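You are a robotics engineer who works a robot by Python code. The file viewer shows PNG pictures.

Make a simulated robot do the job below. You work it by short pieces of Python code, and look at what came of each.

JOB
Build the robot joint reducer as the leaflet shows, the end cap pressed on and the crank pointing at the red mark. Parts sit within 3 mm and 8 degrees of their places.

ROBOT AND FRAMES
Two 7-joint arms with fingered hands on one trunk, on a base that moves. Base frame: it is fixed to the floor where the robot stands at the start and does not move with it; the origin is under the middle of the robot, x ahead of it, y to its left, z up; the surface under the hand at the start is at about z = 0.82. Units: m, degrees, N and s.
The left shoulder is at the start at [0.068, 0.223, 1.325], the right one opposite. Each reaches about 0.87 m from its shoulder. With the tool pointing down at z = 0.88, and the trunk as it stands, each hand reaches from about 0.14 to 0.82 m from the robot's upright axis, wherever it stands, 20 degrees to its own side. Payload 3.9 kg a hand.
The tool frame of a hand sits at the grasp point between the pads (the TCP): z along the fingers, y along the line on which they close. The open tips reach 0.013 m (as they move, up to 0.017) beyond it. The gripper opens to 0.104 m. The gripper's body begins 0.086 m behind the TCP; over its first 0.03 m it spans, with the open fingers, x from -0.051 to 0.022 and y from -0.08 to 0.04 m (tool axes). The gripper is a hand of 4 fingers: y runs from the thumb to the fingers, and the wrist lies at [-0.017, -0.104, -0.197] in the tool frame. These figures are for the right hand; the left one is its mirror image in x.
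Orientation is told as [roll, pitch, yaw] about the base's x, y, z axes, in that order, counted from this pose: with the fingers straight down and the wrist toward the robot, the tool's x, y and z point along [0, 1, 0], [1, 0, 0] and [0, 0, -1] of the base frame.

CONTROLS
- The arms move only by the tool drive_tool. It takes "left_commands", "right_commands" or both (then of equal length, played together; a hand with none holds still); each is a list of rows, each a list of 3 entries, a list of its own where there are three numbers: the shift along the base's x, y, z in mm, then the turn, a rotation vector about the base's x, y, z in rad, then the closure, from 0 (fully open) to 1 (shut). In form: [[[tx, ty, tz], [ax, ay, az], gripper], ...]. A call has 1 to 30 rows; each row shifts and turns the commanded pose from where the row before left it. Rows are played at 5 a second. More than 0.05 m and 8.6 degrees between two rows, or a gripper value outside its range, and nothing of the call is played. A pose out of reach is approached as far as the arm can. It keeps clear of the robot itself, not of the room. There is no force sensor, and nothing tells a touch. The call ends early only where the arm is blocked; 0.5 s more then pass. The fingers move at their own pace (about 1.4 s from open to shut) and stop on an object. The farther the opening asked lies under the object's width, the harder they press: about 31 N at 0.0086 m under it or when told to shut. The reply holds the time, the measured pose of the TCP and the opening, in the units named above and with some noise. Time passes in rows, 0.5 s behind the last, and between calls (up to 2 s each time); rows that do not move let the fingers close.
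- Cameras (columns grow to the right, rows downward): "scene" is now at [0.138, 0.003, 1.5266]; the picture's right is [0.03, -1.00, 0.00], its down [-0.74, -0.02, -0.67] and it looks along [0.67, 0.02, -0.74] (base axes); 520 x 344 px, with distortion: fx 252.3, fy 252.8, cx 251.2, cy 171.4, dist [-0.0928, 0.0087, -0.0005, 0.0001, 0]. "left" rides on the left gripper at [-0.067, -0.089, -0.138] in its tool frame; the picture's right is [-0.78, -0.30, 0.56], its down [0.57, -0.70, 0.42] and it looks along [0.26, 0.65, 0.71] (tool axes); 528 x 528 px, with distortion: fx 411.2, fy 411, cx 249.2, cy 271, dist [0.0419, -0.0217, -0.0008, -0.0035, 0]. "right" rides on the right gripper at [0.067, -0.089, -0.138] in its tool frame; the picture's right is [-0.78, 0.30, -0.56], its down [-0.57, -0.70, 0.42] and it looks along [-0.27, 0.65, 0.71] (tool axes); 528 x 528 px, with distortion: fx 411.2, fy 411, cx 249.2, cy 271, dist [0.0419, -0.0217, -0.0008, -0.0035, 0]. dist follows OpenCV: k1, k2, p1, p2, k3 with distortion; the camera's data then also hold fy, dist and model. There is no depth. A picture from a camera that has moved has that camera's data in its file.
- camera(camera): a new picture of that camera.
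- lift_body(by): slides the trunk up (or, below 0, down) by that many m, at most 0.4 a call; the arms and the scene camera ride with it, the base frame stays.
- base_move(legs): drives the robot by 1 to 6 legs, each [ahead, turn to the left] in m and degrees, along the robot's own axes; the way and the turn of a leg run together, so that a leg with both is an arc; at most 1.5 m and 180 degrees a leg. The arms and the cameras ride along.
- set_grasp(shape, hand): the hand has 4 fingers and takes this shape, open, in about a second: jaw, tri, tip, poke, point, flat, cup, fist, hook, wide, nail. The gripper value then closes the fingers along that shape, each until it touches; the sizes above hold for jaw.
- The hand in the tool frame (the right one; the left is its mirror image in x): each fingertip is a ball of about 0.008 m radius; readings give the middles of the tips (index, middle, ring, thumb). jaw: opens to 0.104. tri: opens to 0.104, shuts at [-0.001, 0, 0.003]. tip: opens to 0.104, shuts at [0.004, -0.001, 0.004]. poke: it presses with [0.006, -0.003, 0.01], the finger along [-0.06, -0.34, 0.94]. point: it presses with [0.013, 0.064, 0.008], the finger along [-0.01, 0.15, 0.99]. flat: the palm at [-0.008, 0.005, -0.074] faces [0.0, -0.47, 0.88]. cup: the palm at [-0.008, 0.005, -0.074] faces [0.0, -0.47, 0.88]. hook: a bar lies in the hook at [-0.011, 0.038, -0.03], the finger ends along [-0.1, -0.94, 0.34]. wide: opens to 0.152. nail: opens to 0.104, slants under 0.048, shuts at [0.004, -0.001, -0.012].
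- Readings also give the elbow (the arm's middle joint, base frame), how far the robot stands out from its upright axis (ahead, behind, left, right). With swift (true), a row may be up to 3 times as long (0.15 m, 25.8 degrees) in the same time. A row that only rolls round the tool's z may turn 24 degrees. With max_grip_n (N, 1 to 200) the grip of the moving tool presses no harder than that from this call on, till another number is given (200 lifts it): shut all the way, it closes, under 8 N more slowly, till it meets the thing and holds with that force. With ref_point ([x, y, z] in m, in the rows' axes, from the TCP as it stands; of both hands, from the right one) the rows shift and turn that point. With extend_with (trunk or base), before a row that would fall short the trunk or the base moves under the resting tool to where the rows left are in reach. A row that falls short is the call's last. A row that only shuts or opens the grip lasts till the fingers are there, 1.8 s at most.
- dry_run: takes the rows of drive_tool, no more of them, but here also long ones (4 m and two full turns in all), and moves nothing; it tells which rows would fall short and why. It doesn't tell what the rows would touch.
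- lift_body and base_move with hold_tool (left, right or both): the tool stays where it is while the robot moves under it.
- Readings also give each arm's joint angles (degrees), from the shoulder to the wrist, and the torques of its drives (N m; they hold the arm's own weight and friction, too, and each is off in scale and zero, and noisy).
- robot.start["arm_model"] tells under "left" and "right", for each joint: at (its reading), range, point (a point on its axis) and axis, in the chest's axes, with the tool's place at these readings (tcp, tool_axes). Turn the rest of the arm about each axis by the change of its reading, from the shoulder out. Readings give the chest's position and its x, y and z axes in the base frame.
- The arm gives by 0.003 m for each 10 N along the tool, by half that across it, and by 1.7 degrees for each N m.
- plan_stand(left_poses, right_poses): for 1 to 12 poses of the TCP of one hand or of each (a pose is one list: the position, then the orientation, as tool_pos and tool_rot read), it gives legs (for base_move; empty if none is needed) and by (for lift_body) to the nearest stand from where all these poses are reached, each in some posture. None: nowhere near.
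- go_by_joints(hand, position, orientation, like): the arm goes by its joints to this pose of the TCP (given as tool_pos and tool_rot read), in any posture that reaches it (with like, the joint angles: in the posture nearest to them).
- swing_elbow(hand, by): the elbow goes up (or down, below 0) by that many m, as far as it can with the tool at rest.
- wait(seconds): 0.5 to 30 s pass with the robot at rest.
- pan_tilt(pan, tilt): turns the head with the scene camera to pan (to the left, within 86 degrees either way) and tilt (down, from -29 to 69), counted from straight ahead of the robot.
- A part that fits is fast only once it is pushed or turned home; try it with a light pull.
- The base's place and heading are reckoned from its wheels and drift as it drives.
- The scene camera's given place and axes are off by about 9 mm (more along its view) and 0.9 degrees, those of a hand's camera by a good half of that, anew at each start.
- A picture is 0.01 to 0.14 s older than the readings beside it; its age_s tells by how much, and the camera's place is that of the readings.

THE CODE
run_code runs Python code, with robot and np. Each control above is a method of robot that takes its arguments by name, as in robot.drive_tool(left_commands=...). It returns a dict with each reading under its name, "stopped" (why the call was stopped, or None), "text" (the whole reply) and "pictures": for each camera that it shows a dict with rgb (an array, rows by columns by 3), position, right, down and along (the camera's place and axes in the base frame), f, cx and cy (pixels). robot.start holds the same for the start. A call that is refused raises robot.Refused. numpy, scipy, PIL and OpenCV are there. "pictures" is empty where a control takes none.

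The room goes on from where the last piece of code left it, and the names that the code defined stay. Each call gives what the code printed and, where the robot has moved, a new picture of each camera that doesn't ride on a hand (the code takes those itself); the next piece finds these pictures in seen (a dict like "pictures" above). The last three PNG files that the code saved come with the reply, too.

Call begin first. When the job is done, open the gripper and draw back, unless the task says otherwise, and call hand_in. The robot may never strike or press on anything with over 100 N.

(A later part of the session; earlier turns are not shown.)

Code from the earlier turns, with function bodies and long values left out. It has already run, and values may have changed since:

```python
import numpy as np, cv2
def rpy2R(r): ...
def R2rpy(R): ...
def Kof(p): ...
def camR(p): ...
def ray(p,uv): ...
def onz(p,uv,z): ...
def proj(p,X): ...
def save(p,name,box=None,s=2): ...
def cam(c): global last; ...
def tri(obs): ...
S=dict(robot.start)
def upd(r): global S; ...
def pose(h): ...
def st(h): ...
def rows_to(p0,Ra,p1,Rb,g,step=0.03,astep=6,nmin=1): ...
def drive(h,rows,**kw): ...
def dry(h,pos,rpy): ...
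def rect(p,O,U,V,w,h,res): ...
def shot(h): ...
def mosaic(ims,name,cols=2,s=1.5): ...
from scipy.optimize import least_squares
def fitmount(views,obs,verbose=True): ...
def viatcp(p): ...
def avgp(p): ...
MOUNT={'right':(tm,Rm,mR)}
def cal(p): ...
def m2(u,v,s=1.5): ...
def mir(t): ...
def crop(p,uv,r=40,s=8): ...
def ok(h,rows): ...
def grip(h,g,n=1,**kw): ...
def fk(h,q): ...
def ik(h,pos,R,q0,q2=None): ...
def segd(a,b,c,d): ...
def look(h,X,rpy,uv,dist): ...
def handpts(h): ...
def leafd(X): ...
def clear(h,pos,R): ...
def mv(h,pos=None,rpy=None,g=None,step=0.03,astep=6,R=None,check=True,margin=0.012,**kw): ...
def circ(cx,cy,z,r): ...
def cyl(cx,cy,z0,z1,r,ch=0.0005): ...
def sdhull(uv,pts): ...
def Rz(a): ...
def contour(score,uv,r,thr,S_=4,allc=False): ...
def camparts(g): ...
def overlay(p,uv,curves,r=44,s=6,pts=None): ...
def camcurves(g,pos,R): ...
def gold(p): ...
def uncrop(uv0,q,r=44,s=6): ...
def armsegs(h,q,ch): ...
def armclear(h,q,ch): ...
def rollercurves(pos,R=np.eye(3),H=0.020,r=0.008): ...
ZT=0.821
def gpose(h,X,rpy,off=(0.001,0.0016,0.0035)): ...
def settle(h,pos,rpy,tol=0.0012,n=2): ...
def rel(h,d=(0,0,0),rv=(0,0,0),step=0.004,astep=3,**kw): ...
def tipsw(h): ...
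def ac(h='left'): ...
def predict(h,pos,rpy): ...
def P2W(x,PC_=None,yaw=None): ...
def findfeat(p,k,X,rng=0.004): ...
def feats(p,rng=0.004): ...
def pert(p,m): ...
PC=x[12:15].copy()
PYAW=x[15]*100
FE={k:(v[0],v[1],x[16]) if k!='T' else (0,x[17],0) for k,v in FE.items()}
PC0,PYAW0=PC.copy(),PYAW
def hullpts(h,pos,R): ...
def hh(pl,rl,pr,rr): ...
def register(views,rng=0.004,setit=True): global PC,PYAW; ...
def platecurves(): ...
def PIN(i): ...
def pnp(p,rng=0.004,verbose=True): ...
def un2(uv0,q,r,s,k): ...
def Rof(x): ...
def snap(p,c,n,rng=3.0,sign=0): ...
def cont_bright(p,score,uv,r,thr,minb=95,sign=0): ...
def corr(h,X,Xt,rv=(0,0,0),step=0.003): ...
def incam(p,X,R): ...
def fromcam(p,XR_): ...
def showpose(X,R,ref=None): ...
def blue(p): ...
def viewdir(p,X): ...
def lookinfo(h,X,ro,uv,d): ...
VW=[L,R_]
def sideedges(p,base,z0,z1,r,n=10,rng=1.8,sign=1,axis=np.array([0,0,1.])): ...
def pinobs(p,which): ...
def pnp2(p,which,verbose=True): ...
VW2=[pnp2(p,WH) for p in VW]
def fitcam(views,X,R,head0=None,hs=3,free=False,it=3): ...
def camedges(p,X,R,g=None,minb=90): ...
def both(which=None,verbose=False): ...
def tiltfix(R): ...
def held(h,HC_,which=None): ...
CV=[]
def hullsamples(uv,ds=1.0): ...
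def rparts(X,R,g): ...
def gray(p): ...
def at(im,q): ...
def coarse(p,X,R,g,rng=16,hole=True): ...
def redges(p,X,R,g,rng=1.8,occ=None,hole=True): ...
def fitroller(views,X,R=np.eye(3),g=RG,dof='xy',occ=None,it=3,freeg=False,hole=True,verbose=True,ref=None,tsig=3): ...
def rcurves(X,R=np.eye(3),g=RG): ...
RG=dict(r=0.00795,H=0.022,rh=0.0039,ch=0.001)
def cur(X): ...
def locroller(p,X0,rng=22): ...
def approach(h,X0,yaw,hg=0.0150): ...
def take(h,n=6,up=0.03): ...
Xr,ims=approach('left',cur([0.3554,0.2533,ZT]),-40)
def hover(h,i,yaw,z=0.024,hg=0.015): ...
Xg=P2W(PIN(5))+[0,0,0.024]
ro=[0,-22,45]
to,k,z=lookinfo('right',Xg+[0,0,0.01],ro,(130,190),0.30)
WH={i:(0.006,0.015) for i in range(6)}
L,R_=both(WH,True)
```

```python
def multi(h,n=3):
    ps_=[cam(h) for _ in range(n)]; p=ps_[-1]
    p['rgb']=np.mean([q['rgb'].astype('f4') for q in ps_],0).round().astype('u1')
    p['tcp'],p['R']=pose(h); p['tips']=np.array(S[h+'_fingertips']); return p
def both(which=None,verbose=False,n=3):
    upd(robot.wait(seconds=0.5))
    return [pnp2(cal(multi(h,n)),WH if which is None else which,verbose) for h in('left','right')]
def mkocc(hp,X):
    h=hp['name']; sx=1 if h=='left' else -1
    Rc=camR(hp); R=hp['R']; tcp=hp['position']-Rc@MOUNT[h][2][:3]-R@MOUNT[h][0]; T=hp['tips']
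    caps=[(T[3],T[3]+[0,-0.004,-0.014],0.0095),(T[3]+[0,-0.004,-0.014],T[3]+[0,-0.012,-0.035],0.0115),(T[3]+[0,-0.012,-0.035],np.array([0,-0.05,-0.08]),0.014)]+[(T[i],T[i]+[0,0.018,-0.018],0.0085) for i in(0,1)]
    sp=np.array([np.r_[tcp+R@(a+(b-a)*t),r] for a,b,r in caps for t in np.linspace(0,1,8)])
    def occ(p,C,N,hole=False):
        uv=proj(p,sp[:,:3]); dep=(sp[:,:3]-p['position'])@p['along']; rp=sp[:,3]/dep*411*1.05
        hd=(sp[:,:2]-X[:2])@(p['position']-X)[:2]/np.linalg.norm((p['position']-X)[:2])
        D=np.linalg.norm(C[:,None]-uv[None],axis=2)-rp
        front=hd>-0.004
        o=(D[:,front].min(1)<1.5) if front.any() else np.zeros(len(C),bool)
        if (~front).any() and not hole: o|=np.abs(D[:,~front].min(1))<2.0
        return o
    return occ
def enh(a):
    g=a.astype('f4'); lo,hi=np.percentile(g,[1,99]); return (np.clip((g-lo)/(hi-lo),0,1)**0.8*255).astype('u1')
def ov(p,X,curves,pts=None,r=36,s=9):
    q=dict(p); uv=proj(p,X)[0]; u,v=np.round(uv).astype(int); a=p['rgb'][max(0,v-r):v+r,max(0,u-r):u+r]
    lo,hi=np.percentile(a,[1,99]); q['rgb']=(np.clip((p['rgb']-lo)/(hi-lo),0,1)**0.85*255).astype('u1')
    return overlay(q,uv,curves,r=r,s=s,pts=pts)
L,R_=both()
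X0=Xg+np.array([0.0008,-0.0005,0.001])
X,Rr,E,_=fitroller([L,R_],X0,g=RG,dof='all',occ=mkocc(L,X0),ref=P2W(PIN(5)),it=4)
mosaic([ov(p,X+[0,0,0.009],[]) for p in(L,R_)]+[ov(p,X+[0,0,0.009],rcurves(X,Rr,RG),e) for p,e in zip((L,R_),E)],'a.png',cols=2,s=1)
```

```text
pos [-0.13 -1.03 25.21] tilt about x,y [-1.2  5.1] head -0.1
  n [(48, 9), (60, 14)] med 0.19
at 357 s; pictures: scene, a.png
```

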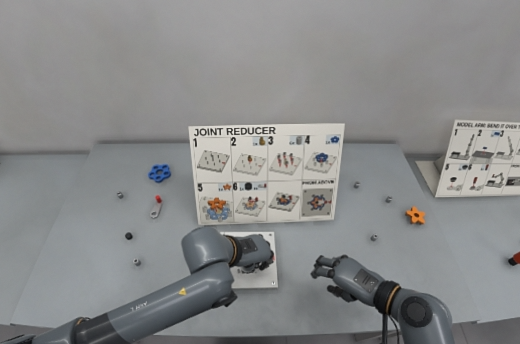

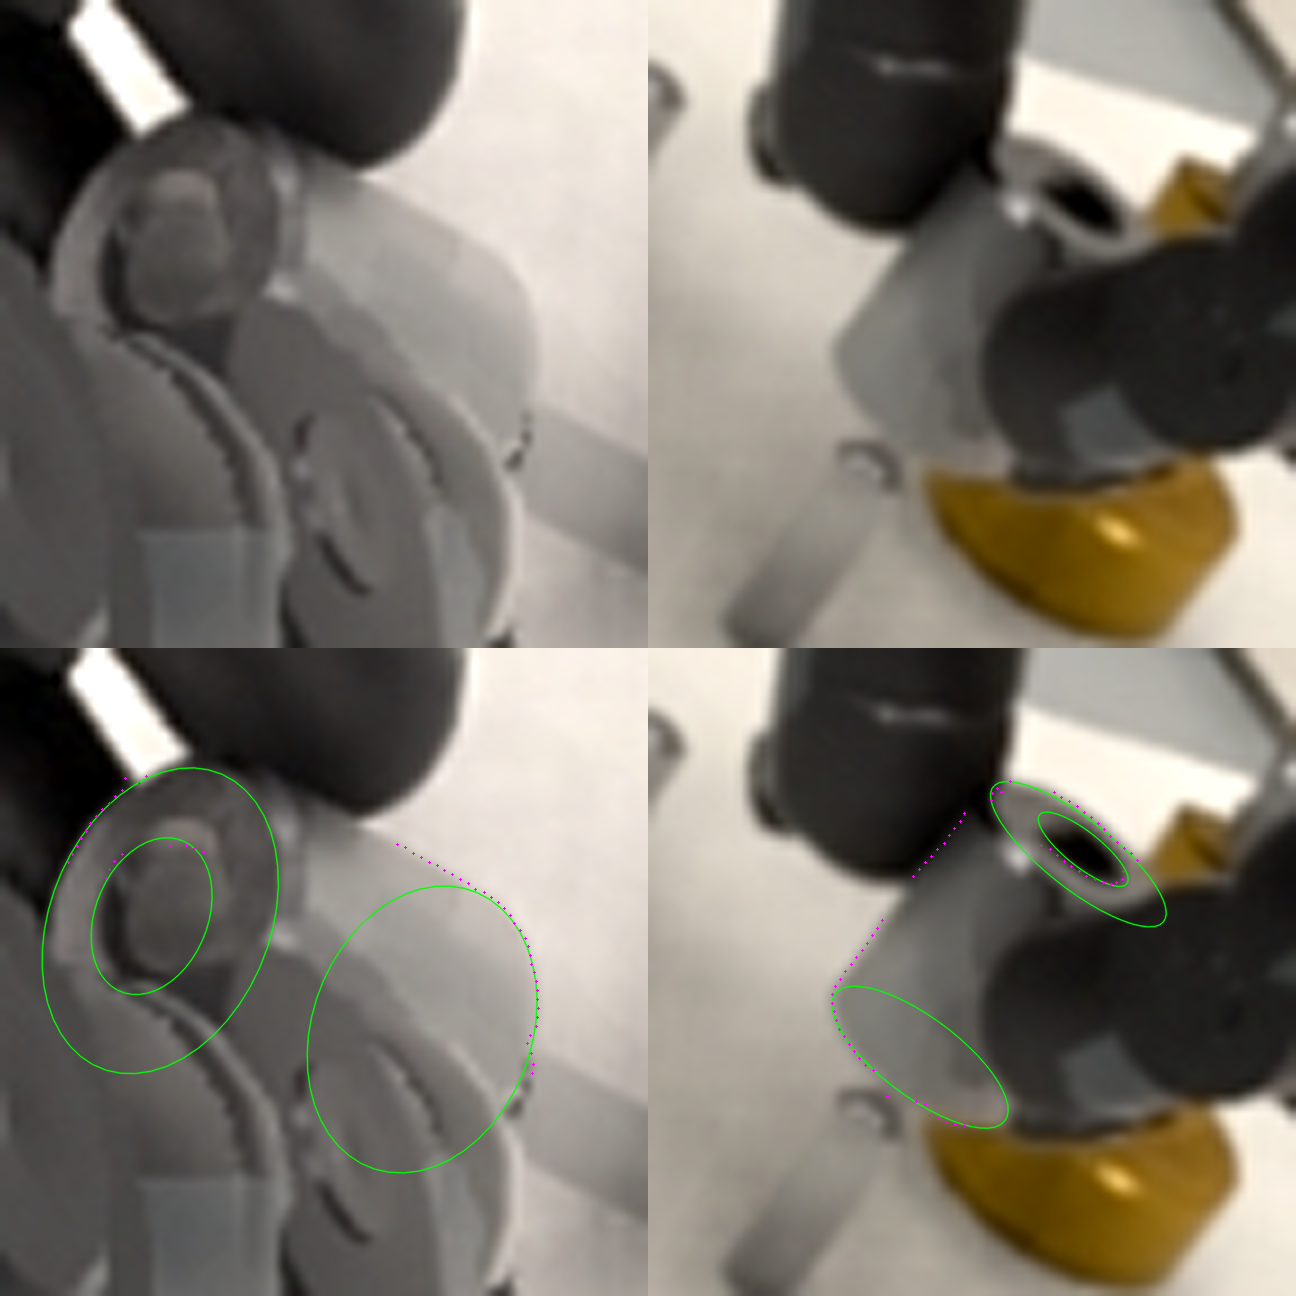

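```python
def fixtilt(R): z=R[:,2]; return Rof(np.array([-z[1],z[0],0]))
def refit(h,HC_,i,views=None,show=True,tsig=3):
    V_=both() if views is None else views; hp=V_[0] if h=='left' else V_[1]
    X0,R0_=fromcam(hp,HC_); R0_=fixtilt(R0_); print('rigid',end=' '); showpose(X0,R0_,P2W(PIN(i)))
    X,R,E,_=fitroller(V_,X0,R0_,g=RG,dof='all',occ=mkocc(hp,X0),ref=P2W(PIN(i)),it=4,tsig=tsig)
    if show: mosaic([ov(p,X+[0,0,0.009],[]) for p in V_]+[ov(p,X+[0,0,0.009],rcurves(X,R,RG),e) for p,e in zip(V_,E)],'a.png',cols=2,s=1)
    return X,R,incam(hp,X,R)
HC=incam(L,X,Rr)
corr('left',X,P2W(PIN(5))+[0,0,0.0215],(*(tiltfix(Rr)*0.8),0))
X,Rr,HC=refit('left',HC,5)
```

```text
rigid pos [-0.27 -0.24 21.06] tilt about x,y [-0.4  0.8] head -0.0
pos [-0.22  0.28 21.76] tilt about x,y [ 1.3 -2.4] head -0.0
  n [(36, 0), (43, 16)] med 0.13
at 358 s; pictures: scene, a.png
```

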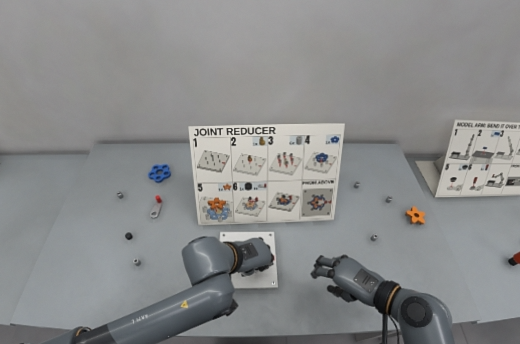

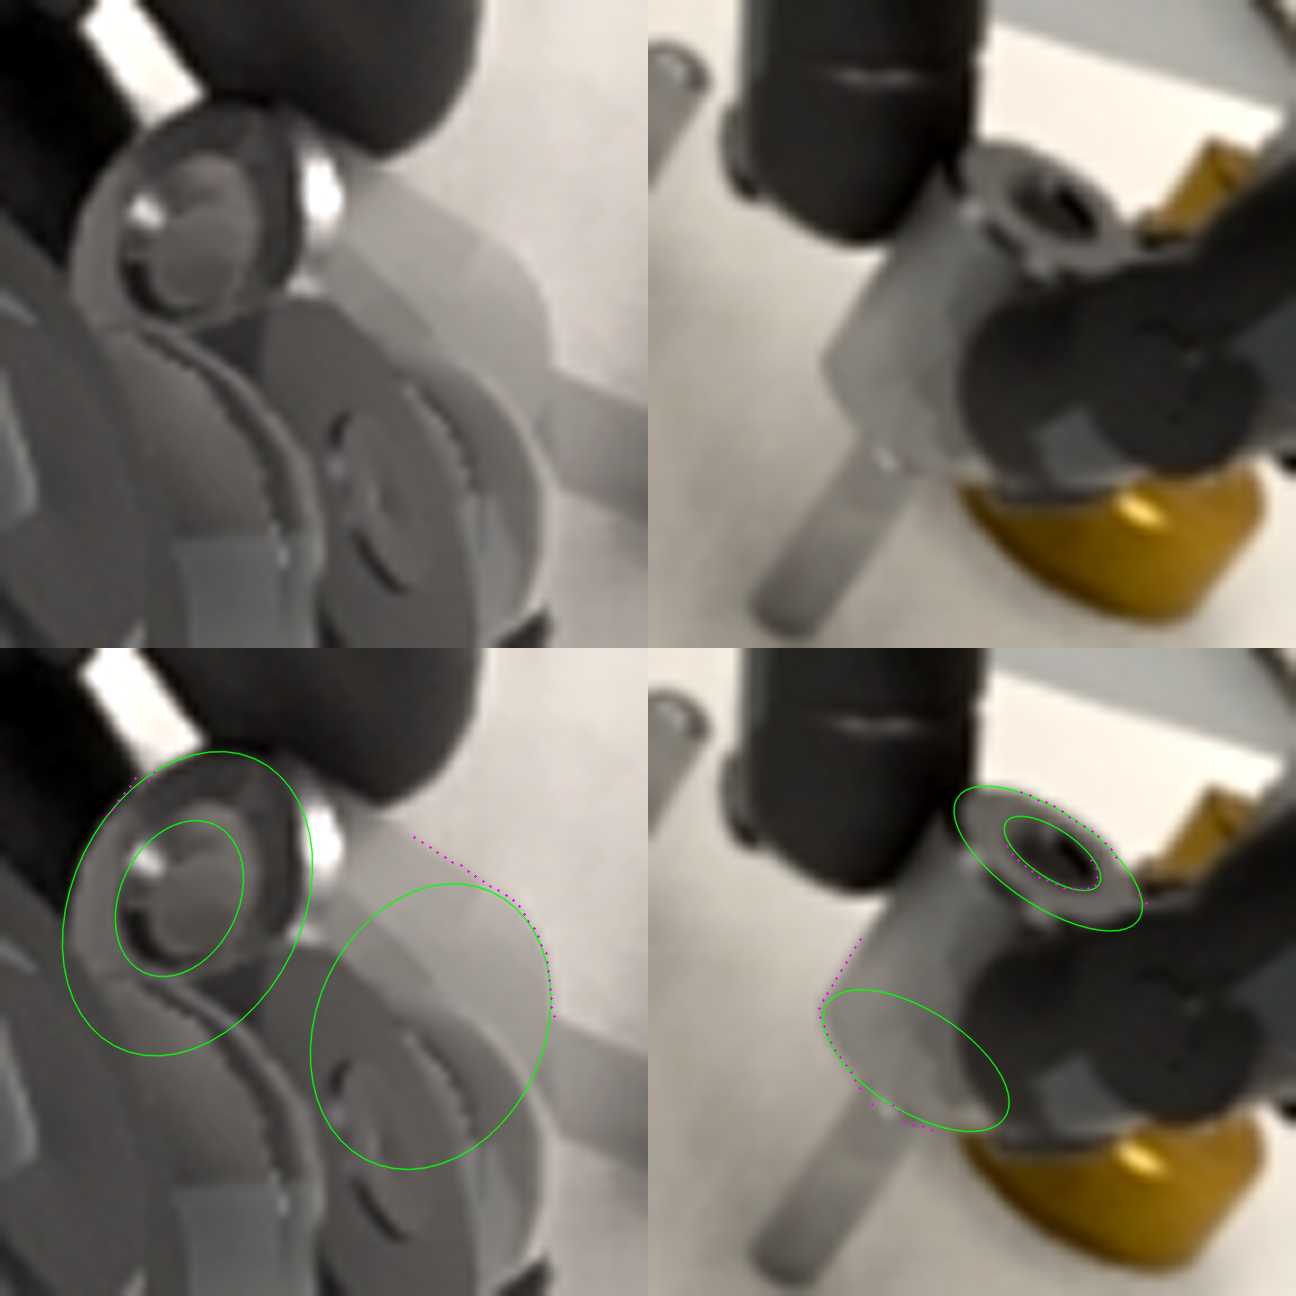

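```python
def down(h,HC_,tgt,X,zend,dzmax=0.0015,gain=0.6,which=None,lagmax=0.002):
    lag=0
    for i in range(14):
        e=X-tgt; dz=min(dzmax,e[2]-zend)
        if dz<0.0005: break
        rel(h,(-e[0]*gain,-e[1]*gain,-dz),step=0.002); X2,R,p=held(h,HC_,which)
        lag=max(0,lag*0.7+dz-(X[2]-X2[2])); X=X2; print(((X-tgt)*1000).round(1),end=' ')
        if lag>lagmax: print('LAG'); break
    print(); return X
X=down('left',HC,P2W(PIN(5)),X,0.0145)
X,Rr,HC2=refit('left',HC,5)
```

```text
[-0.2  0.5 20.2] [-0.1 -0.6 18.5] [-0.1 -0.5 16.7] [-0.   0.3 15.7] [-0.1  0.2 14.4] 
rigid pos [-0.08  0.24 14.41] tilt about x,y [ 1.4 -2.2] head -0.0
pos [ 0.22  0.04 14.41] tilt about x,y [ 0.5 -3.7] head -0.0
  n [(34, 0), (38, 15)] med 0.14
at 364 s; pictures: scene, a.png
```

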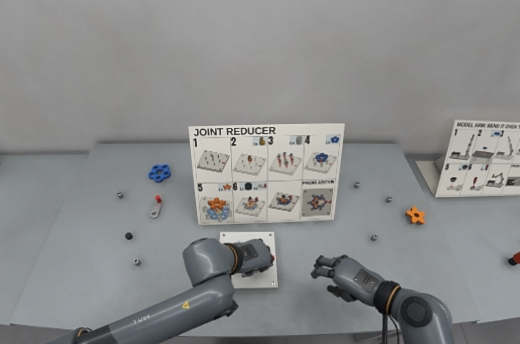

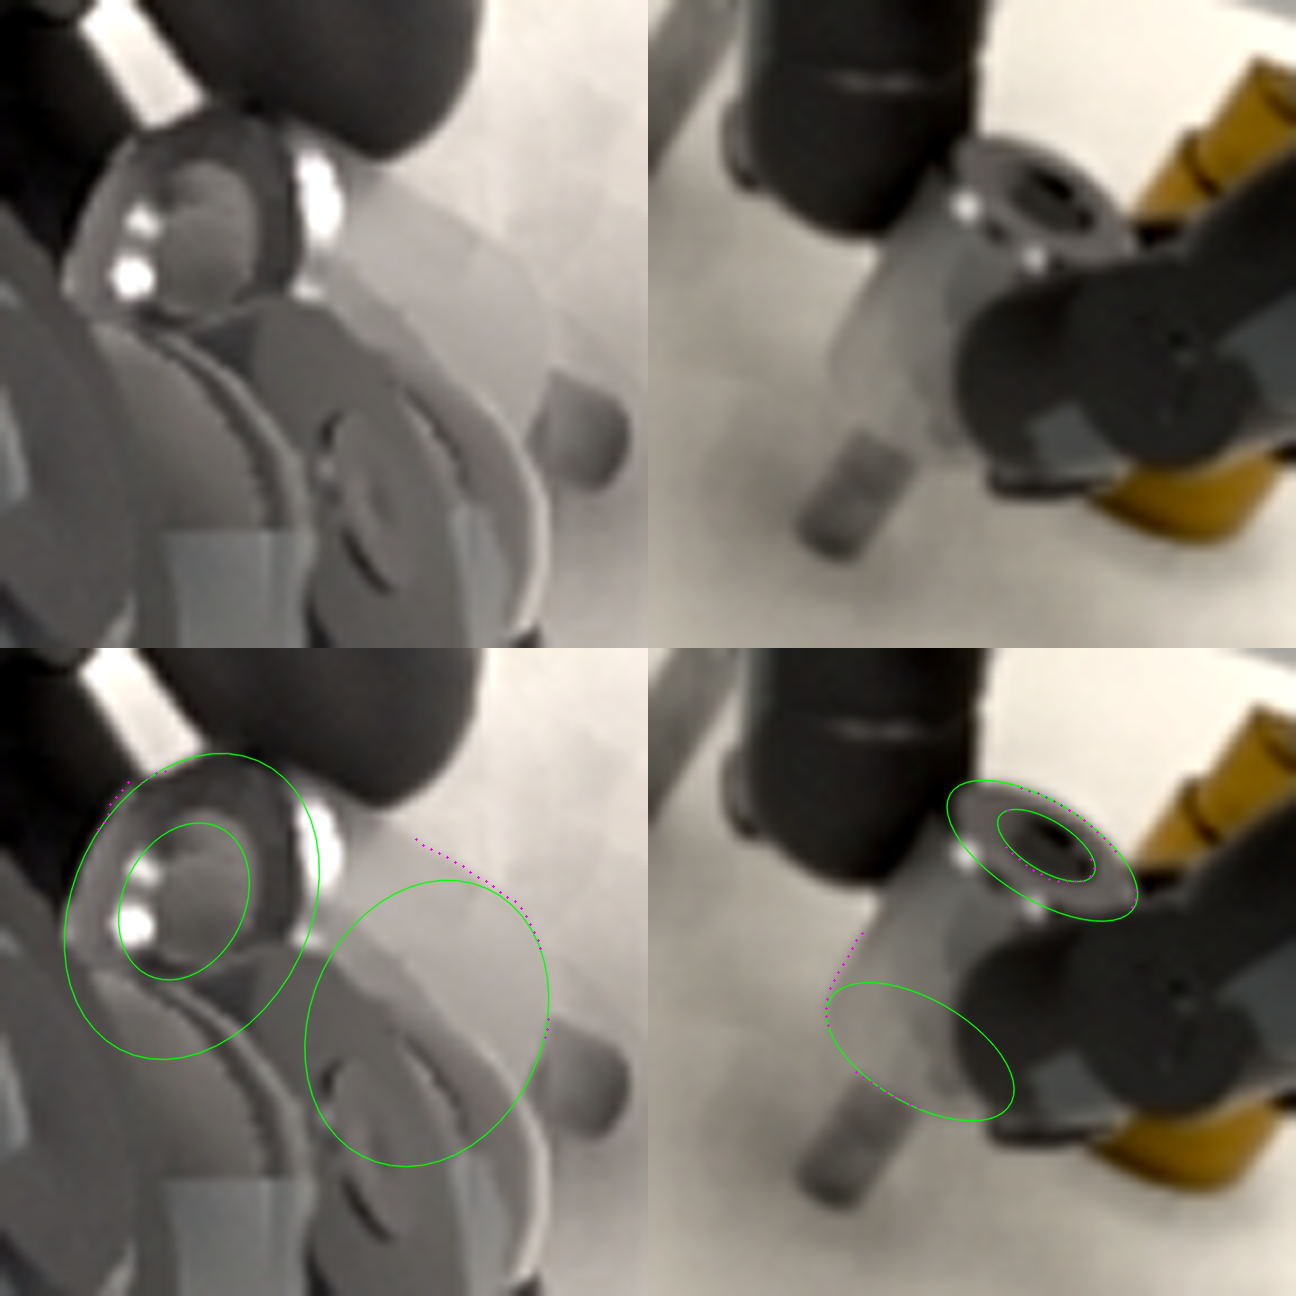

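```python
corr('left',X,X,(*(tiltfix(Rr)*0.6),0)); X,_,_=held('left',HC2)
X=down('left',HC2,P2W(PIN(5)),X,0.0008,dzmax=0.004,gain=0.4)
def release(h,g=0.76,up=0.05):
    grip(h,g); grip(h,g,2); rel(h,(0,0,0.012),step=0.004); rel(h,(0,0,up-0.012),step=0.01)
release('left'); WH.pop(5)
L,R_=both()
Xp=P2W(PIN(5))
mosaic([ov(p,Xp+[0,0,0.009],rcurves(Xp,np.eye(3),RG),r=66,s=5) for p in(L,R_)],'a.png',cols=2,s=1)
```

```text
[ 0.2  0.  10.4] [ 0.6 -0.5  6.8] [ 0.6 -0.4  2.1] [ 0.2 -0.2  1.2]
at 375 s; pictures: scene, a.png
```

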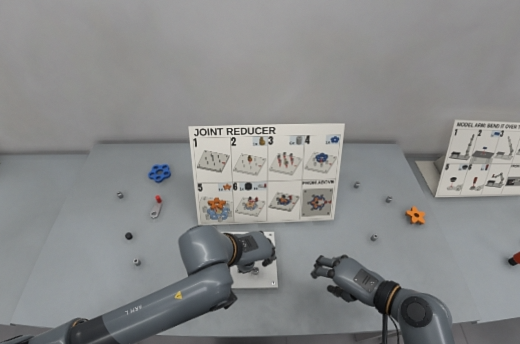

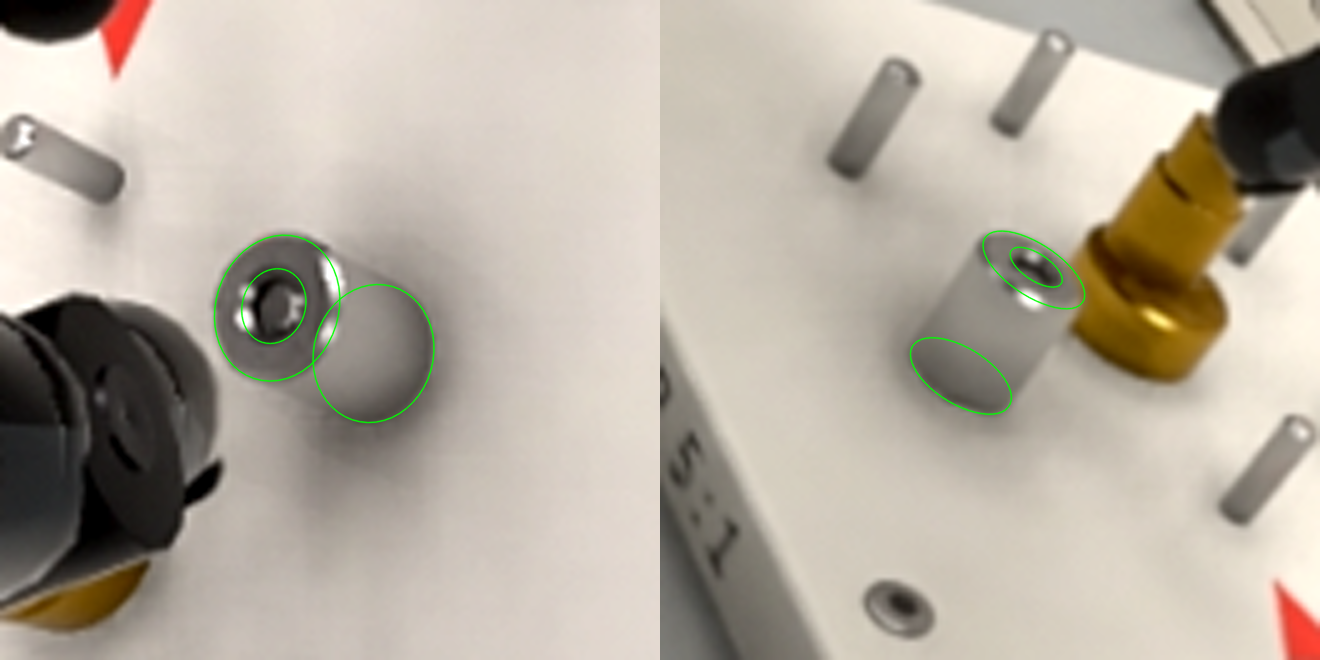

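```python
HP=0.080
def edgeobs(p,HP_=None):
    HP_=HP if HP_ is None else HP_; ob=[]; G=gray(p)
    for k in range(4):
        Rk=Rz(90*k); nw=Rz(PYAW)@Rk@[1,0,0]
        facing=(p['position']-P2W(Rk@[0.08,0,0]))@nw>0
        for y0,y1 in((-0.072,-0.04),(-0.035,-0.012),(0.012,0.035),(0.04,0.072)):
            X=P2W(np.c_[np.full(10,HP_),np.linspace(y0,y1,10),np.zeros(10)]@Rk.T)
            if ((X-p['position'])@p['along']).min()<0.05: continue
            C=proj(p,X)
            if C.min()<6 or C.max()>522: continue
            t=C[-1]-C[0]; t/=np.linalg.norm(t); n=np.array([-t[1],t[0]]); dn=(proj(p,X+nw*0.001)-C).mean(0)@n; n*=np.sign(dn)
            c,w=snap(p,C,np.tile(n,(10,1)),2.5,-1); off=(c-C)@n
            g=(w>6)&(at(G,C-4*n)>135)&(at(G,C+3*n)>70)
            if g.sum()>=8 and np.std(off[g])<0.25: ob.append((k,facing,X[g].mean(0),proj(p,X[g].mean(0))[0]+n*off[g].mean(),n,off[g].mean()/abs(dn)))
    return ob
for p in VW2+CV+[L,R_]:
    print(p['name'],[(b[0],'F' if b[1] else 'b',round(float(b[5]),2)) for b in edgeobs(p)])
```

```text
left [(0, 'b', -1.39), (2, 'F', 0.15), (3, 'b', -0.9), (3, 'b', -0.93), (3, 'b', -0.93), (3, 'b', -0.87)]
right [(0, 'b', -1.19), (0, 'b', -1.1), (1, 'b', -1.0), (1, 'b', -1.08), (3, 'F', 0.22), (3, 'F', 0.12), (3, 'F', -0.01), (3, 'F', -0.11)]
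right [(3, 'b', -0.49), (3, 'b', -0.5), (3, 'b', -0.58), (3, 'b', -0.63)]
right [(0, 'b', -1.1), (0, 'b', -1.02), (0, 'b', -0.86), (0, 'b', -0.87), (1, 'b', -0.64), (1, 'b', -0.97), (2, 'b', -0.68), (2, 'b', -0.75)]
left [(0, 'b', -0.82), (0, 'b', -0.73), (1, 'b', -0.3), (1, 'b', -0.29), (1, 'b', -0.31), (2, 'b', -0.44), (3, 'b', -0.96), (3, 'b', -0.9), (3, 'b', -0.9), (3, 'b', -0.84)]
left [(0, 'b', -0.93), (0, 'b', -0.88), (0, 'b', -0.8), (1, 'b', -0.53), (1, 'b', -0.66), (2, 'b', -0.22), (2, 'b', -0.22), (3, 'b', -0.68), (3, 'b', -0.62)]
right [(0, 'b', -1.12), (0, 'b', -1.05), (0, 'b', -0.89), (0, 'b', -0.74), (1, 'b', -0.58), (1, 'b', -0.84), (2, 'b', -0.71), (2, 'b', -0.75)]
left [(2, 'F', 0.15), (2, 'F', -0.13), (3, 'b', -0.39), (3, 'b', -0.3)]
right [(0, 'b', -0.71), (0, 'b', -0.67), (1, 'b', -0.45), (1, 'b', -1.02), (1, 'b', -1.25), (2, 'F', 1.24), (2, 'F', 1.33), (2, 'F', 1.35), (2, 'F', 1.3), (3, 'F', 1.6), (3, 'F', 1.58), (3, 'F', 0.52)]
at 375 s; pictures: none, as the robot has not moved
```

```python
def edgeobs2(p):
    ob=[]
    for k,facing,X,uv,n,off in edgeobs(p,0.0793):
        if facing: continue
        nw=Rz(PYAW+90*k)@[1,0,0]; d=X-p['position']; th=np.arctan2(-d[2],d@nw); rho=0.0013
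        o=-rho+rho*np.sin(th)+(rho*np.cos(th)-rho)/np.tan(th)
        ob.append((k,X+nw*(0.0007+o),uv,n))
    return ob
def pnp2(p,which,verbose=True):
    q=pnp(p,verbose=False) if feats(p) else p
    o=feats(q); ob=pinobs(q,which); eb=edgeobs2(q)
    X=P2W([FE[k] for k in o]) if o else None; uv=np.array(list(o.values()))
    def f(m):
        c=pert(p,m); r=[(proj(c,X)-uv).ravel()/0.5] if o else []
        return np.concatenate(r+[[(proj(c,b[1])[0]-b[2])@b[3]/0.25 for b in ob],[(proj(c,b[1])[0]-b[2])@b[3]/0.5 for b in eb],m[:3]/0.001,m[3:]/0.003])
    s=least_squares(f,np.zeros(6),x_scale=0.001,loss='soft_l1',f_scale=1.5); q2=pert(p,s.x)
    if verbose: print(p['name'],list(o),[b[0] for b in ob],np.round([(proj(q2,b[1])[0]-b[2])@b[3] for b in ob],2),[b[0] for b in eb],np.round([(proj(q2,b[1])[0]-b[2])@b[3] for b in eb],1))
    return q2
for p in VW+[L,R_]: _=pnp2(p,WH)
def approach(h,X0,yaw,hg=0.0155):
    rp=[0,0,yaw]; uv=(335,310) if h=='left' else (165,310)
    t=look(h,X0+[0,0,0.011],rp,uv,0.225); p,_=pose(h)
    if np.linalg.norm((t-p)[:2])>0.08: mv(h,[t[0],t[1],max(t[2],min(p[2],0.95),0.92)],rp,g=0.68)
    mv(h,t,rp,g=0.68,step=0.015); upd(robot.wait(seconds=0.5)); a=cal(multi(h,2)); X,im1,sc=locroller(a,X0)
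    if sc<0.15: save(a,'a.png'); raise RuntimeError('roller not found')
    g=gpose(h,X+[0,0,hg],rp,(0.001,0.001,0.0035))
    mv(h,g+[0,0,0.024],rp,step=0.012); b=cal(shot(h)); im2=overlay(b,proj(b,X+[0,0,0.011])[0],rcurves(X,np.eye(3),RG))
    p=b['position']-camR(b)@MOUNT[h][2][:3]-b['R']@MOUNT[h][0]
    rel(h,np.r_[(g-p)[:2],-0.004],step=0.004); rel(h,(0,0,(g-p)[2]+0.004),step=0.006); c=cal(shot(h)); print('err mm',((c['tcp']-g)*1000).round(1))
    return X,[im1,im2,overlay(c,proj(c,X+[0,0,0.011])[0],rcurves(X,np.eye(3),RG))]
mv('left',[0.36,0.06,0.94],[0,0,-55])
Xg=P2W(PIN(4))+[0,0,0.024]; lo=[0,-22,-45]; to,k,z=lookinfo('left',Xg+[0,0,0.01],lo,(368,190),0.30); print(hh(to,lo,Xg+[0,0,0.02],[0,0,60]))
mv('left',[0.34,0.16,0.94],[0,-10,-50]); mv('left',to,lo); st('left')
mv('right',[0.38,-0.27,0.95],[0,0,35])
Xr,ims=approach('right',cur([0.4695,-0.3710,ZT]),30)
mosaic(ims,'a.png',cols=3,s=1)
```

```text
left ['SFL', 'SNR', 'T'] [0, 2, 3, 4] [-0.07  0.03  0.02 -0.06] [0, 3, 3, 3, 3] [0.4 0.2 0.2 0.2 0.1]
right ['SFR', 'SNR', 'T'] [0, 1, 3] [ 0.05  0.02 -0.09] [0, 0, 1, 1] [0.1 0.  0.  0.1]
right ['SFL', 'SFR', 'SNR', 'T'] [0, 1, 2, 3] [-0.08  0.    0.09  0.01] [1, 3, 3, 3, 3] [0.3 0.2 0.2 0.3 0.3]
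right ['SFL', 'SFR', 'T'] [0, 1, 2, 4] [ 0.04 -0.09 -0.03  0.1 ] [0, 0, 0, 0, 1, 1, 2, 2] [ 0.4  0.2  0.1  0.1 -0.3 -0.1  0.1  0.2]
left ['SNR', 'T'] [0, 2, 3, 4] [-0.02 -0.07  0.01  0.1 ] [3, 3] [-0.1 -0.2]
right ['SFR', 'SNR', 'SNL', 'T'] [0, 1, 3, 4] [-0.02 -0.   -0.03 -0.03] [0, 0, 1, 1, 1] [-0.  -0.1 -0.1  0.   0.2]
[0, -22, -45] (368, 190) [0.339 0.191 0.91 ] view (np.float64(-50.0), np.float64(27.0), np.float64(0.294)) zmin 0.877 hh 0.243 [0.474 0.157]
0.032
left [0.3398 0.1919 0.9096] [0.3, -21.8, -45.3] w 0.0263 q [-35.7, 63.7, -27.0, 135.0, 33.3, -9.4, -6.5] t 378.5
roller [ 0.4713 -0.365   0.821 ] coarse [-5.  5.] 0.24 n 124
err mm [ 1.1 -0.6  1.8]
at 388 s; pictures: scene, a.png
```

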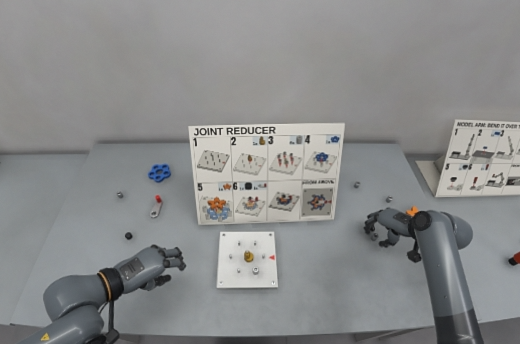

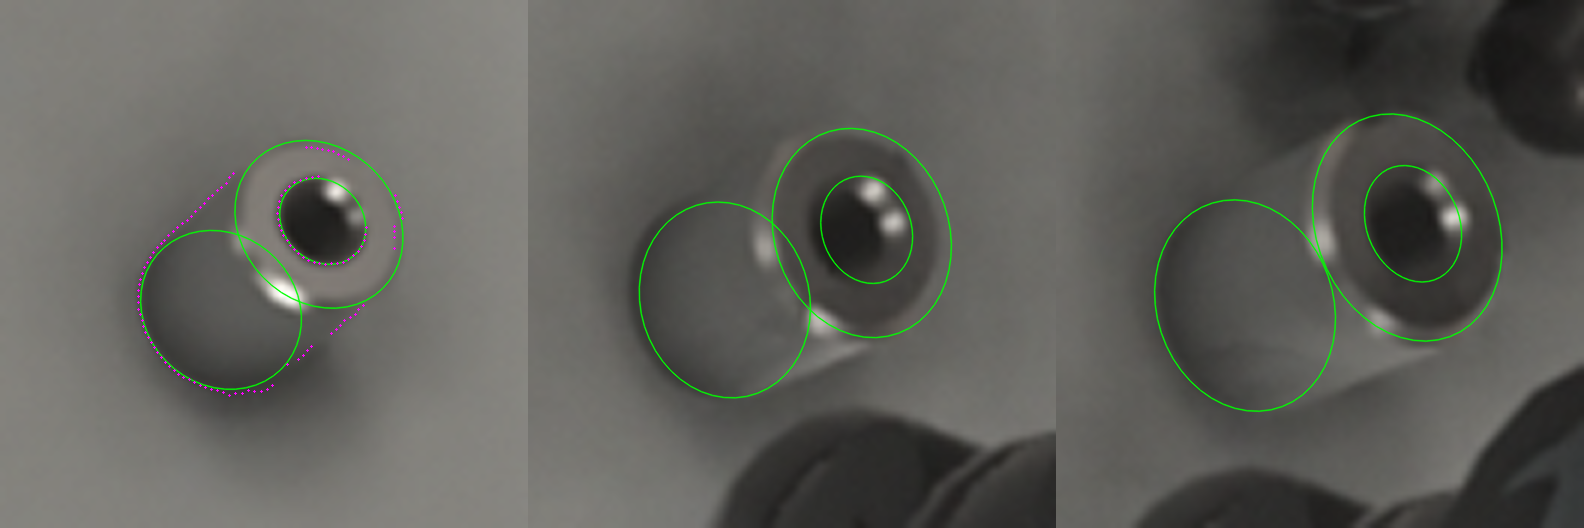

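```python
rel('right',(-0.0007,0.0004,-0.001)); a,b=take('right')
def firstfit(h,i):
    V_=both(); hp=V_[0] if h=='left' else V_[1]; T=hp['tips']
    tcp=hp['position']-camR(hp)@MOUNT[h][2][:3]-hp['R']@MOUNT[h][0]
    # centre from the three tips
    c=np.array([(T[0,0]+T[1,0])/2,((T[0,1]+T[1,1])/2-0.0115+T[3,1]+0.0150)/2,0.0035])
    X0=tcp+hp['R']@c-[0,0,0.0155]; best=[]
    for dx,dy,dz in [(0,0,0),(1,0,0),(-1,0,0),(0,1,0),(0,-1,0),(0,0,1),(0,0,-1)]:
        Xs=X0+np.array([dx,dy,dz])*0.001; occ=mkocc(hp,X0)
        try: X,R,E,_=fitroller(V_,Xs,g=RG,dof='all',occ=occ,it=4,verbose=False,tsig=1.2)
        except Exception as e: continue
        body,ho=rparts(X,R,RG); n=sum((np.minimum(np.abs(sdhull(proj(p,body),e)),np.abs(sdhull(proj(p,ho),e)))<0.45).sum() for p,e in zip(V_,E) if len(e))
        best.append((n,X,R,E))
    best.sort(key=lambda b:-b[0]); ref=P2W(PIN(i)); print('prior',((X0-ref)*1000).round(1))
    for n,X,R,E in best[:4]: print(n,end=' '); showpose(X,R,ref)
    n,X,R,E=best[0]
    mosaic([ov(p,X+[0,0,0.009],[]) for p in V_]+[ov(p,X+[0,0,0.009],rcurves(X,R,RG),e) for p,e in zip(V_,E)],'a.png',cols=2,s=1)
    return X,R,incam(hp,X,R)
hover('right',4,60,z=0.025); st('right')
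X,Rr,HC=firstfit('right',4)
```

```text
[[0.008, 0.0091, 0.0043], [-0.0112, 0.009, 0.0044], [-0.0297, -0.005, -0.0638], [0.0, -0.0147, 0.003]]
[[0.008, 0.0091, 0.0043], [-0.0112, 0.009, 0.0044], [-0.0297, -0.005, -0.0638], [0.0, -0.0147, 0.003]] 0.0059
right [0.3656 0.0356 0.8801] [-0.3, 0.2, 60.1] w 0.0039 q [-12.1, 13.0, -44.7, 120.4, 11.4, -67.5, -17.3] t 399.8
prior [-0.2 -2.6 24.8]
85 pos [-0.02 -2.89 24.12] tilt about x,y [-0.6  2.4] head -0.0
85 pos [-0.02 -2.89 24.12] tilt about x,y [-0.6  2.4] head -0.0
85 pos [-0.02 -2.89 24.12] tilt about x,y [-0.6  2.4] head -0.0
85 pos [-0.02 -2.89 24.12] tilt about x,y [-0.6  2.4] head -0.0
at 400 s; pictures: scene, a.png
```

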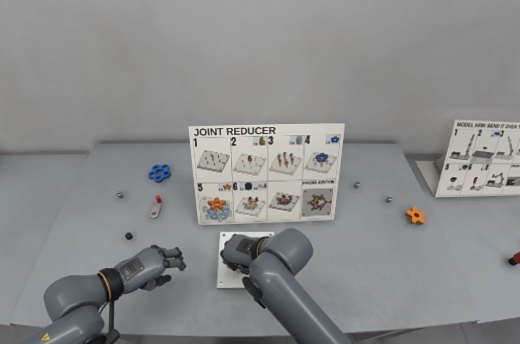

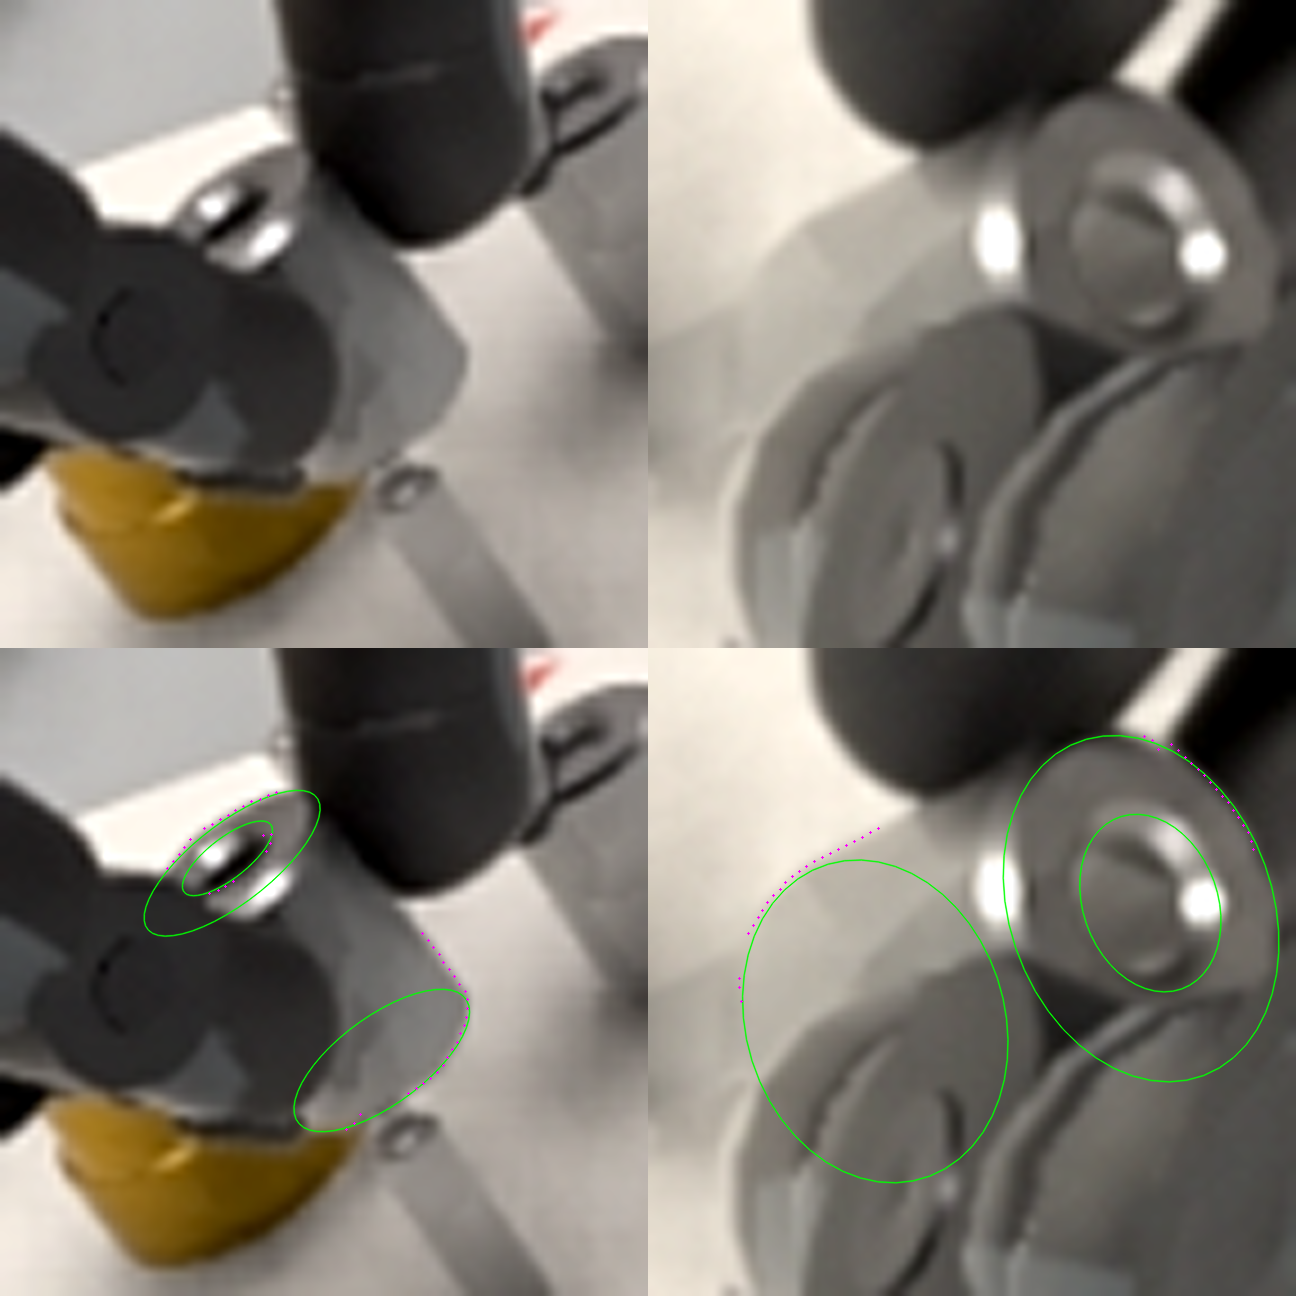

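```python
def align_insert(h,i,X,Rr,HC):
    tgt=P2W(PIN(i))
    corr(h,X,tgt+[0,0,0.0215],(*(tiltfix(Rr)*0.6),0))
    V_=both(); hp=V_[0] if h=='left' else V_[1]; Xa,Ra=fromcam(hp,HC)
    Xb,Rb,_=refit(h,HC,i,V_,show=False,tsig=1.2)
    if np.linalg.norm(Xa-Xb)>0.0015: refit(h,HC,i,V_); raise RuntimeError('fits disagree')
    X=(Xa+Xb)/2; HC=incam(hp,X,Rb)
    for k in range(3):
        e=X-tgt
        if np.linalg.norm(e[:2])<0.0005: break
        rel(h,(-e[0]*0.8,-e[1]*0.8,0)); X,_,_=held(h,HC)
    X=down(h,HC,tgt,X,0.0145)
    return refit(h,HC,i,tsig=1.2)
X,Rr,HC=align_insert('right',4,X,Rr,HC)
```

```text
rigid pos [ 0.08 -0.23 20.94] tilt about x,y [-0.2  1.1] head -0.0
pos [-0.02 -0.77 21.2 ] tilt about x,y [-1.9  2.1] head -0.0
  n [(43, 8), (42, 0)] med 0.13 
[-1.  -0.5 19.9] [ 0.6  0.2 17.8] [ 0.6  0.3 16.4] [-0.3  0.4 14.2] 
rigid pos [-0.26  0.41 14.15] tilt about x,y [-1.9  2.2] head -0.0
pos [-0.31  0.14 14.48] tilt about x,y [-1.   0.8] head -0.0
  n [(43, 8), (36, 0)] med 0.14
at 409 s; pictures: scene, a.png
```

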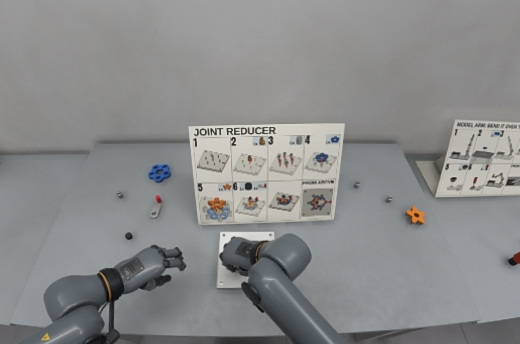

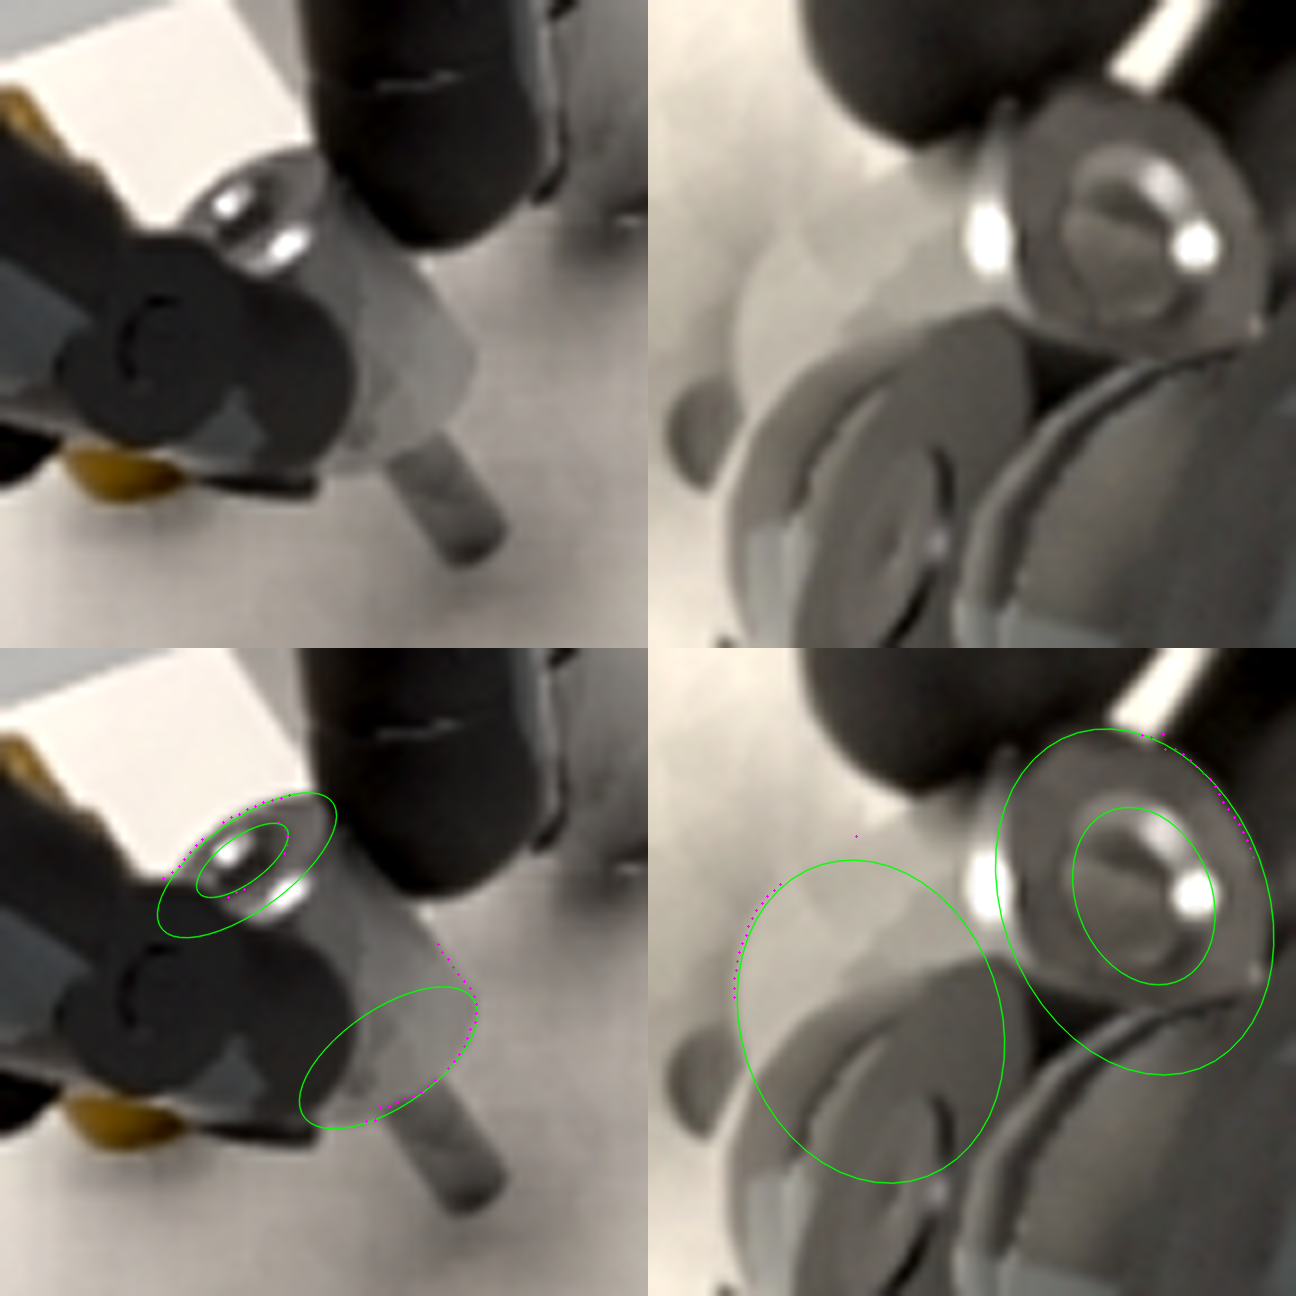

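```python
def finish(h,i,X,HC):
    WH.pop(i,None); X=down(h,HC,P2W(PIN(i)),X,0.0008,dzmax=0.004,gain=0.4)
    if X[2]-PC[2]>0.004: raise RuntimeError('not down')
    release(h); V_=both(n=1); Xp=P2W(PIN(i))
    mosaic([ov(p,Xp+[0,0,0.009],rcurves(Xp,np.eye(3),RG),r=66,s=4) for p in V_],'b.png',cols=2,s=1)
finish('right',4,X,HC)
mv('right',[0.37,-0.03,0.94],[0,0,50]); mv('right',[0.42,-0.28,0.95],[0,0,30])
Xr,ims=approach('right',cur([0.6035,-0.4617,ZT]),10)
mosaic(ims,'a.png',cols=3,s=1)
```

```text
[-0.2  0.  10.5] [-0.   0.   7.7] [-0.3 -0.1  3.8] [-0.7 -0.2  1.2] 
roller [ 0.6085 -0.4553  0.821 ] coarse [0.5 5. ] 0.23 n 139
err mm [-0.4  1.2 -0.7]
at 431 s; pictures: scene, b.png, a.png
```

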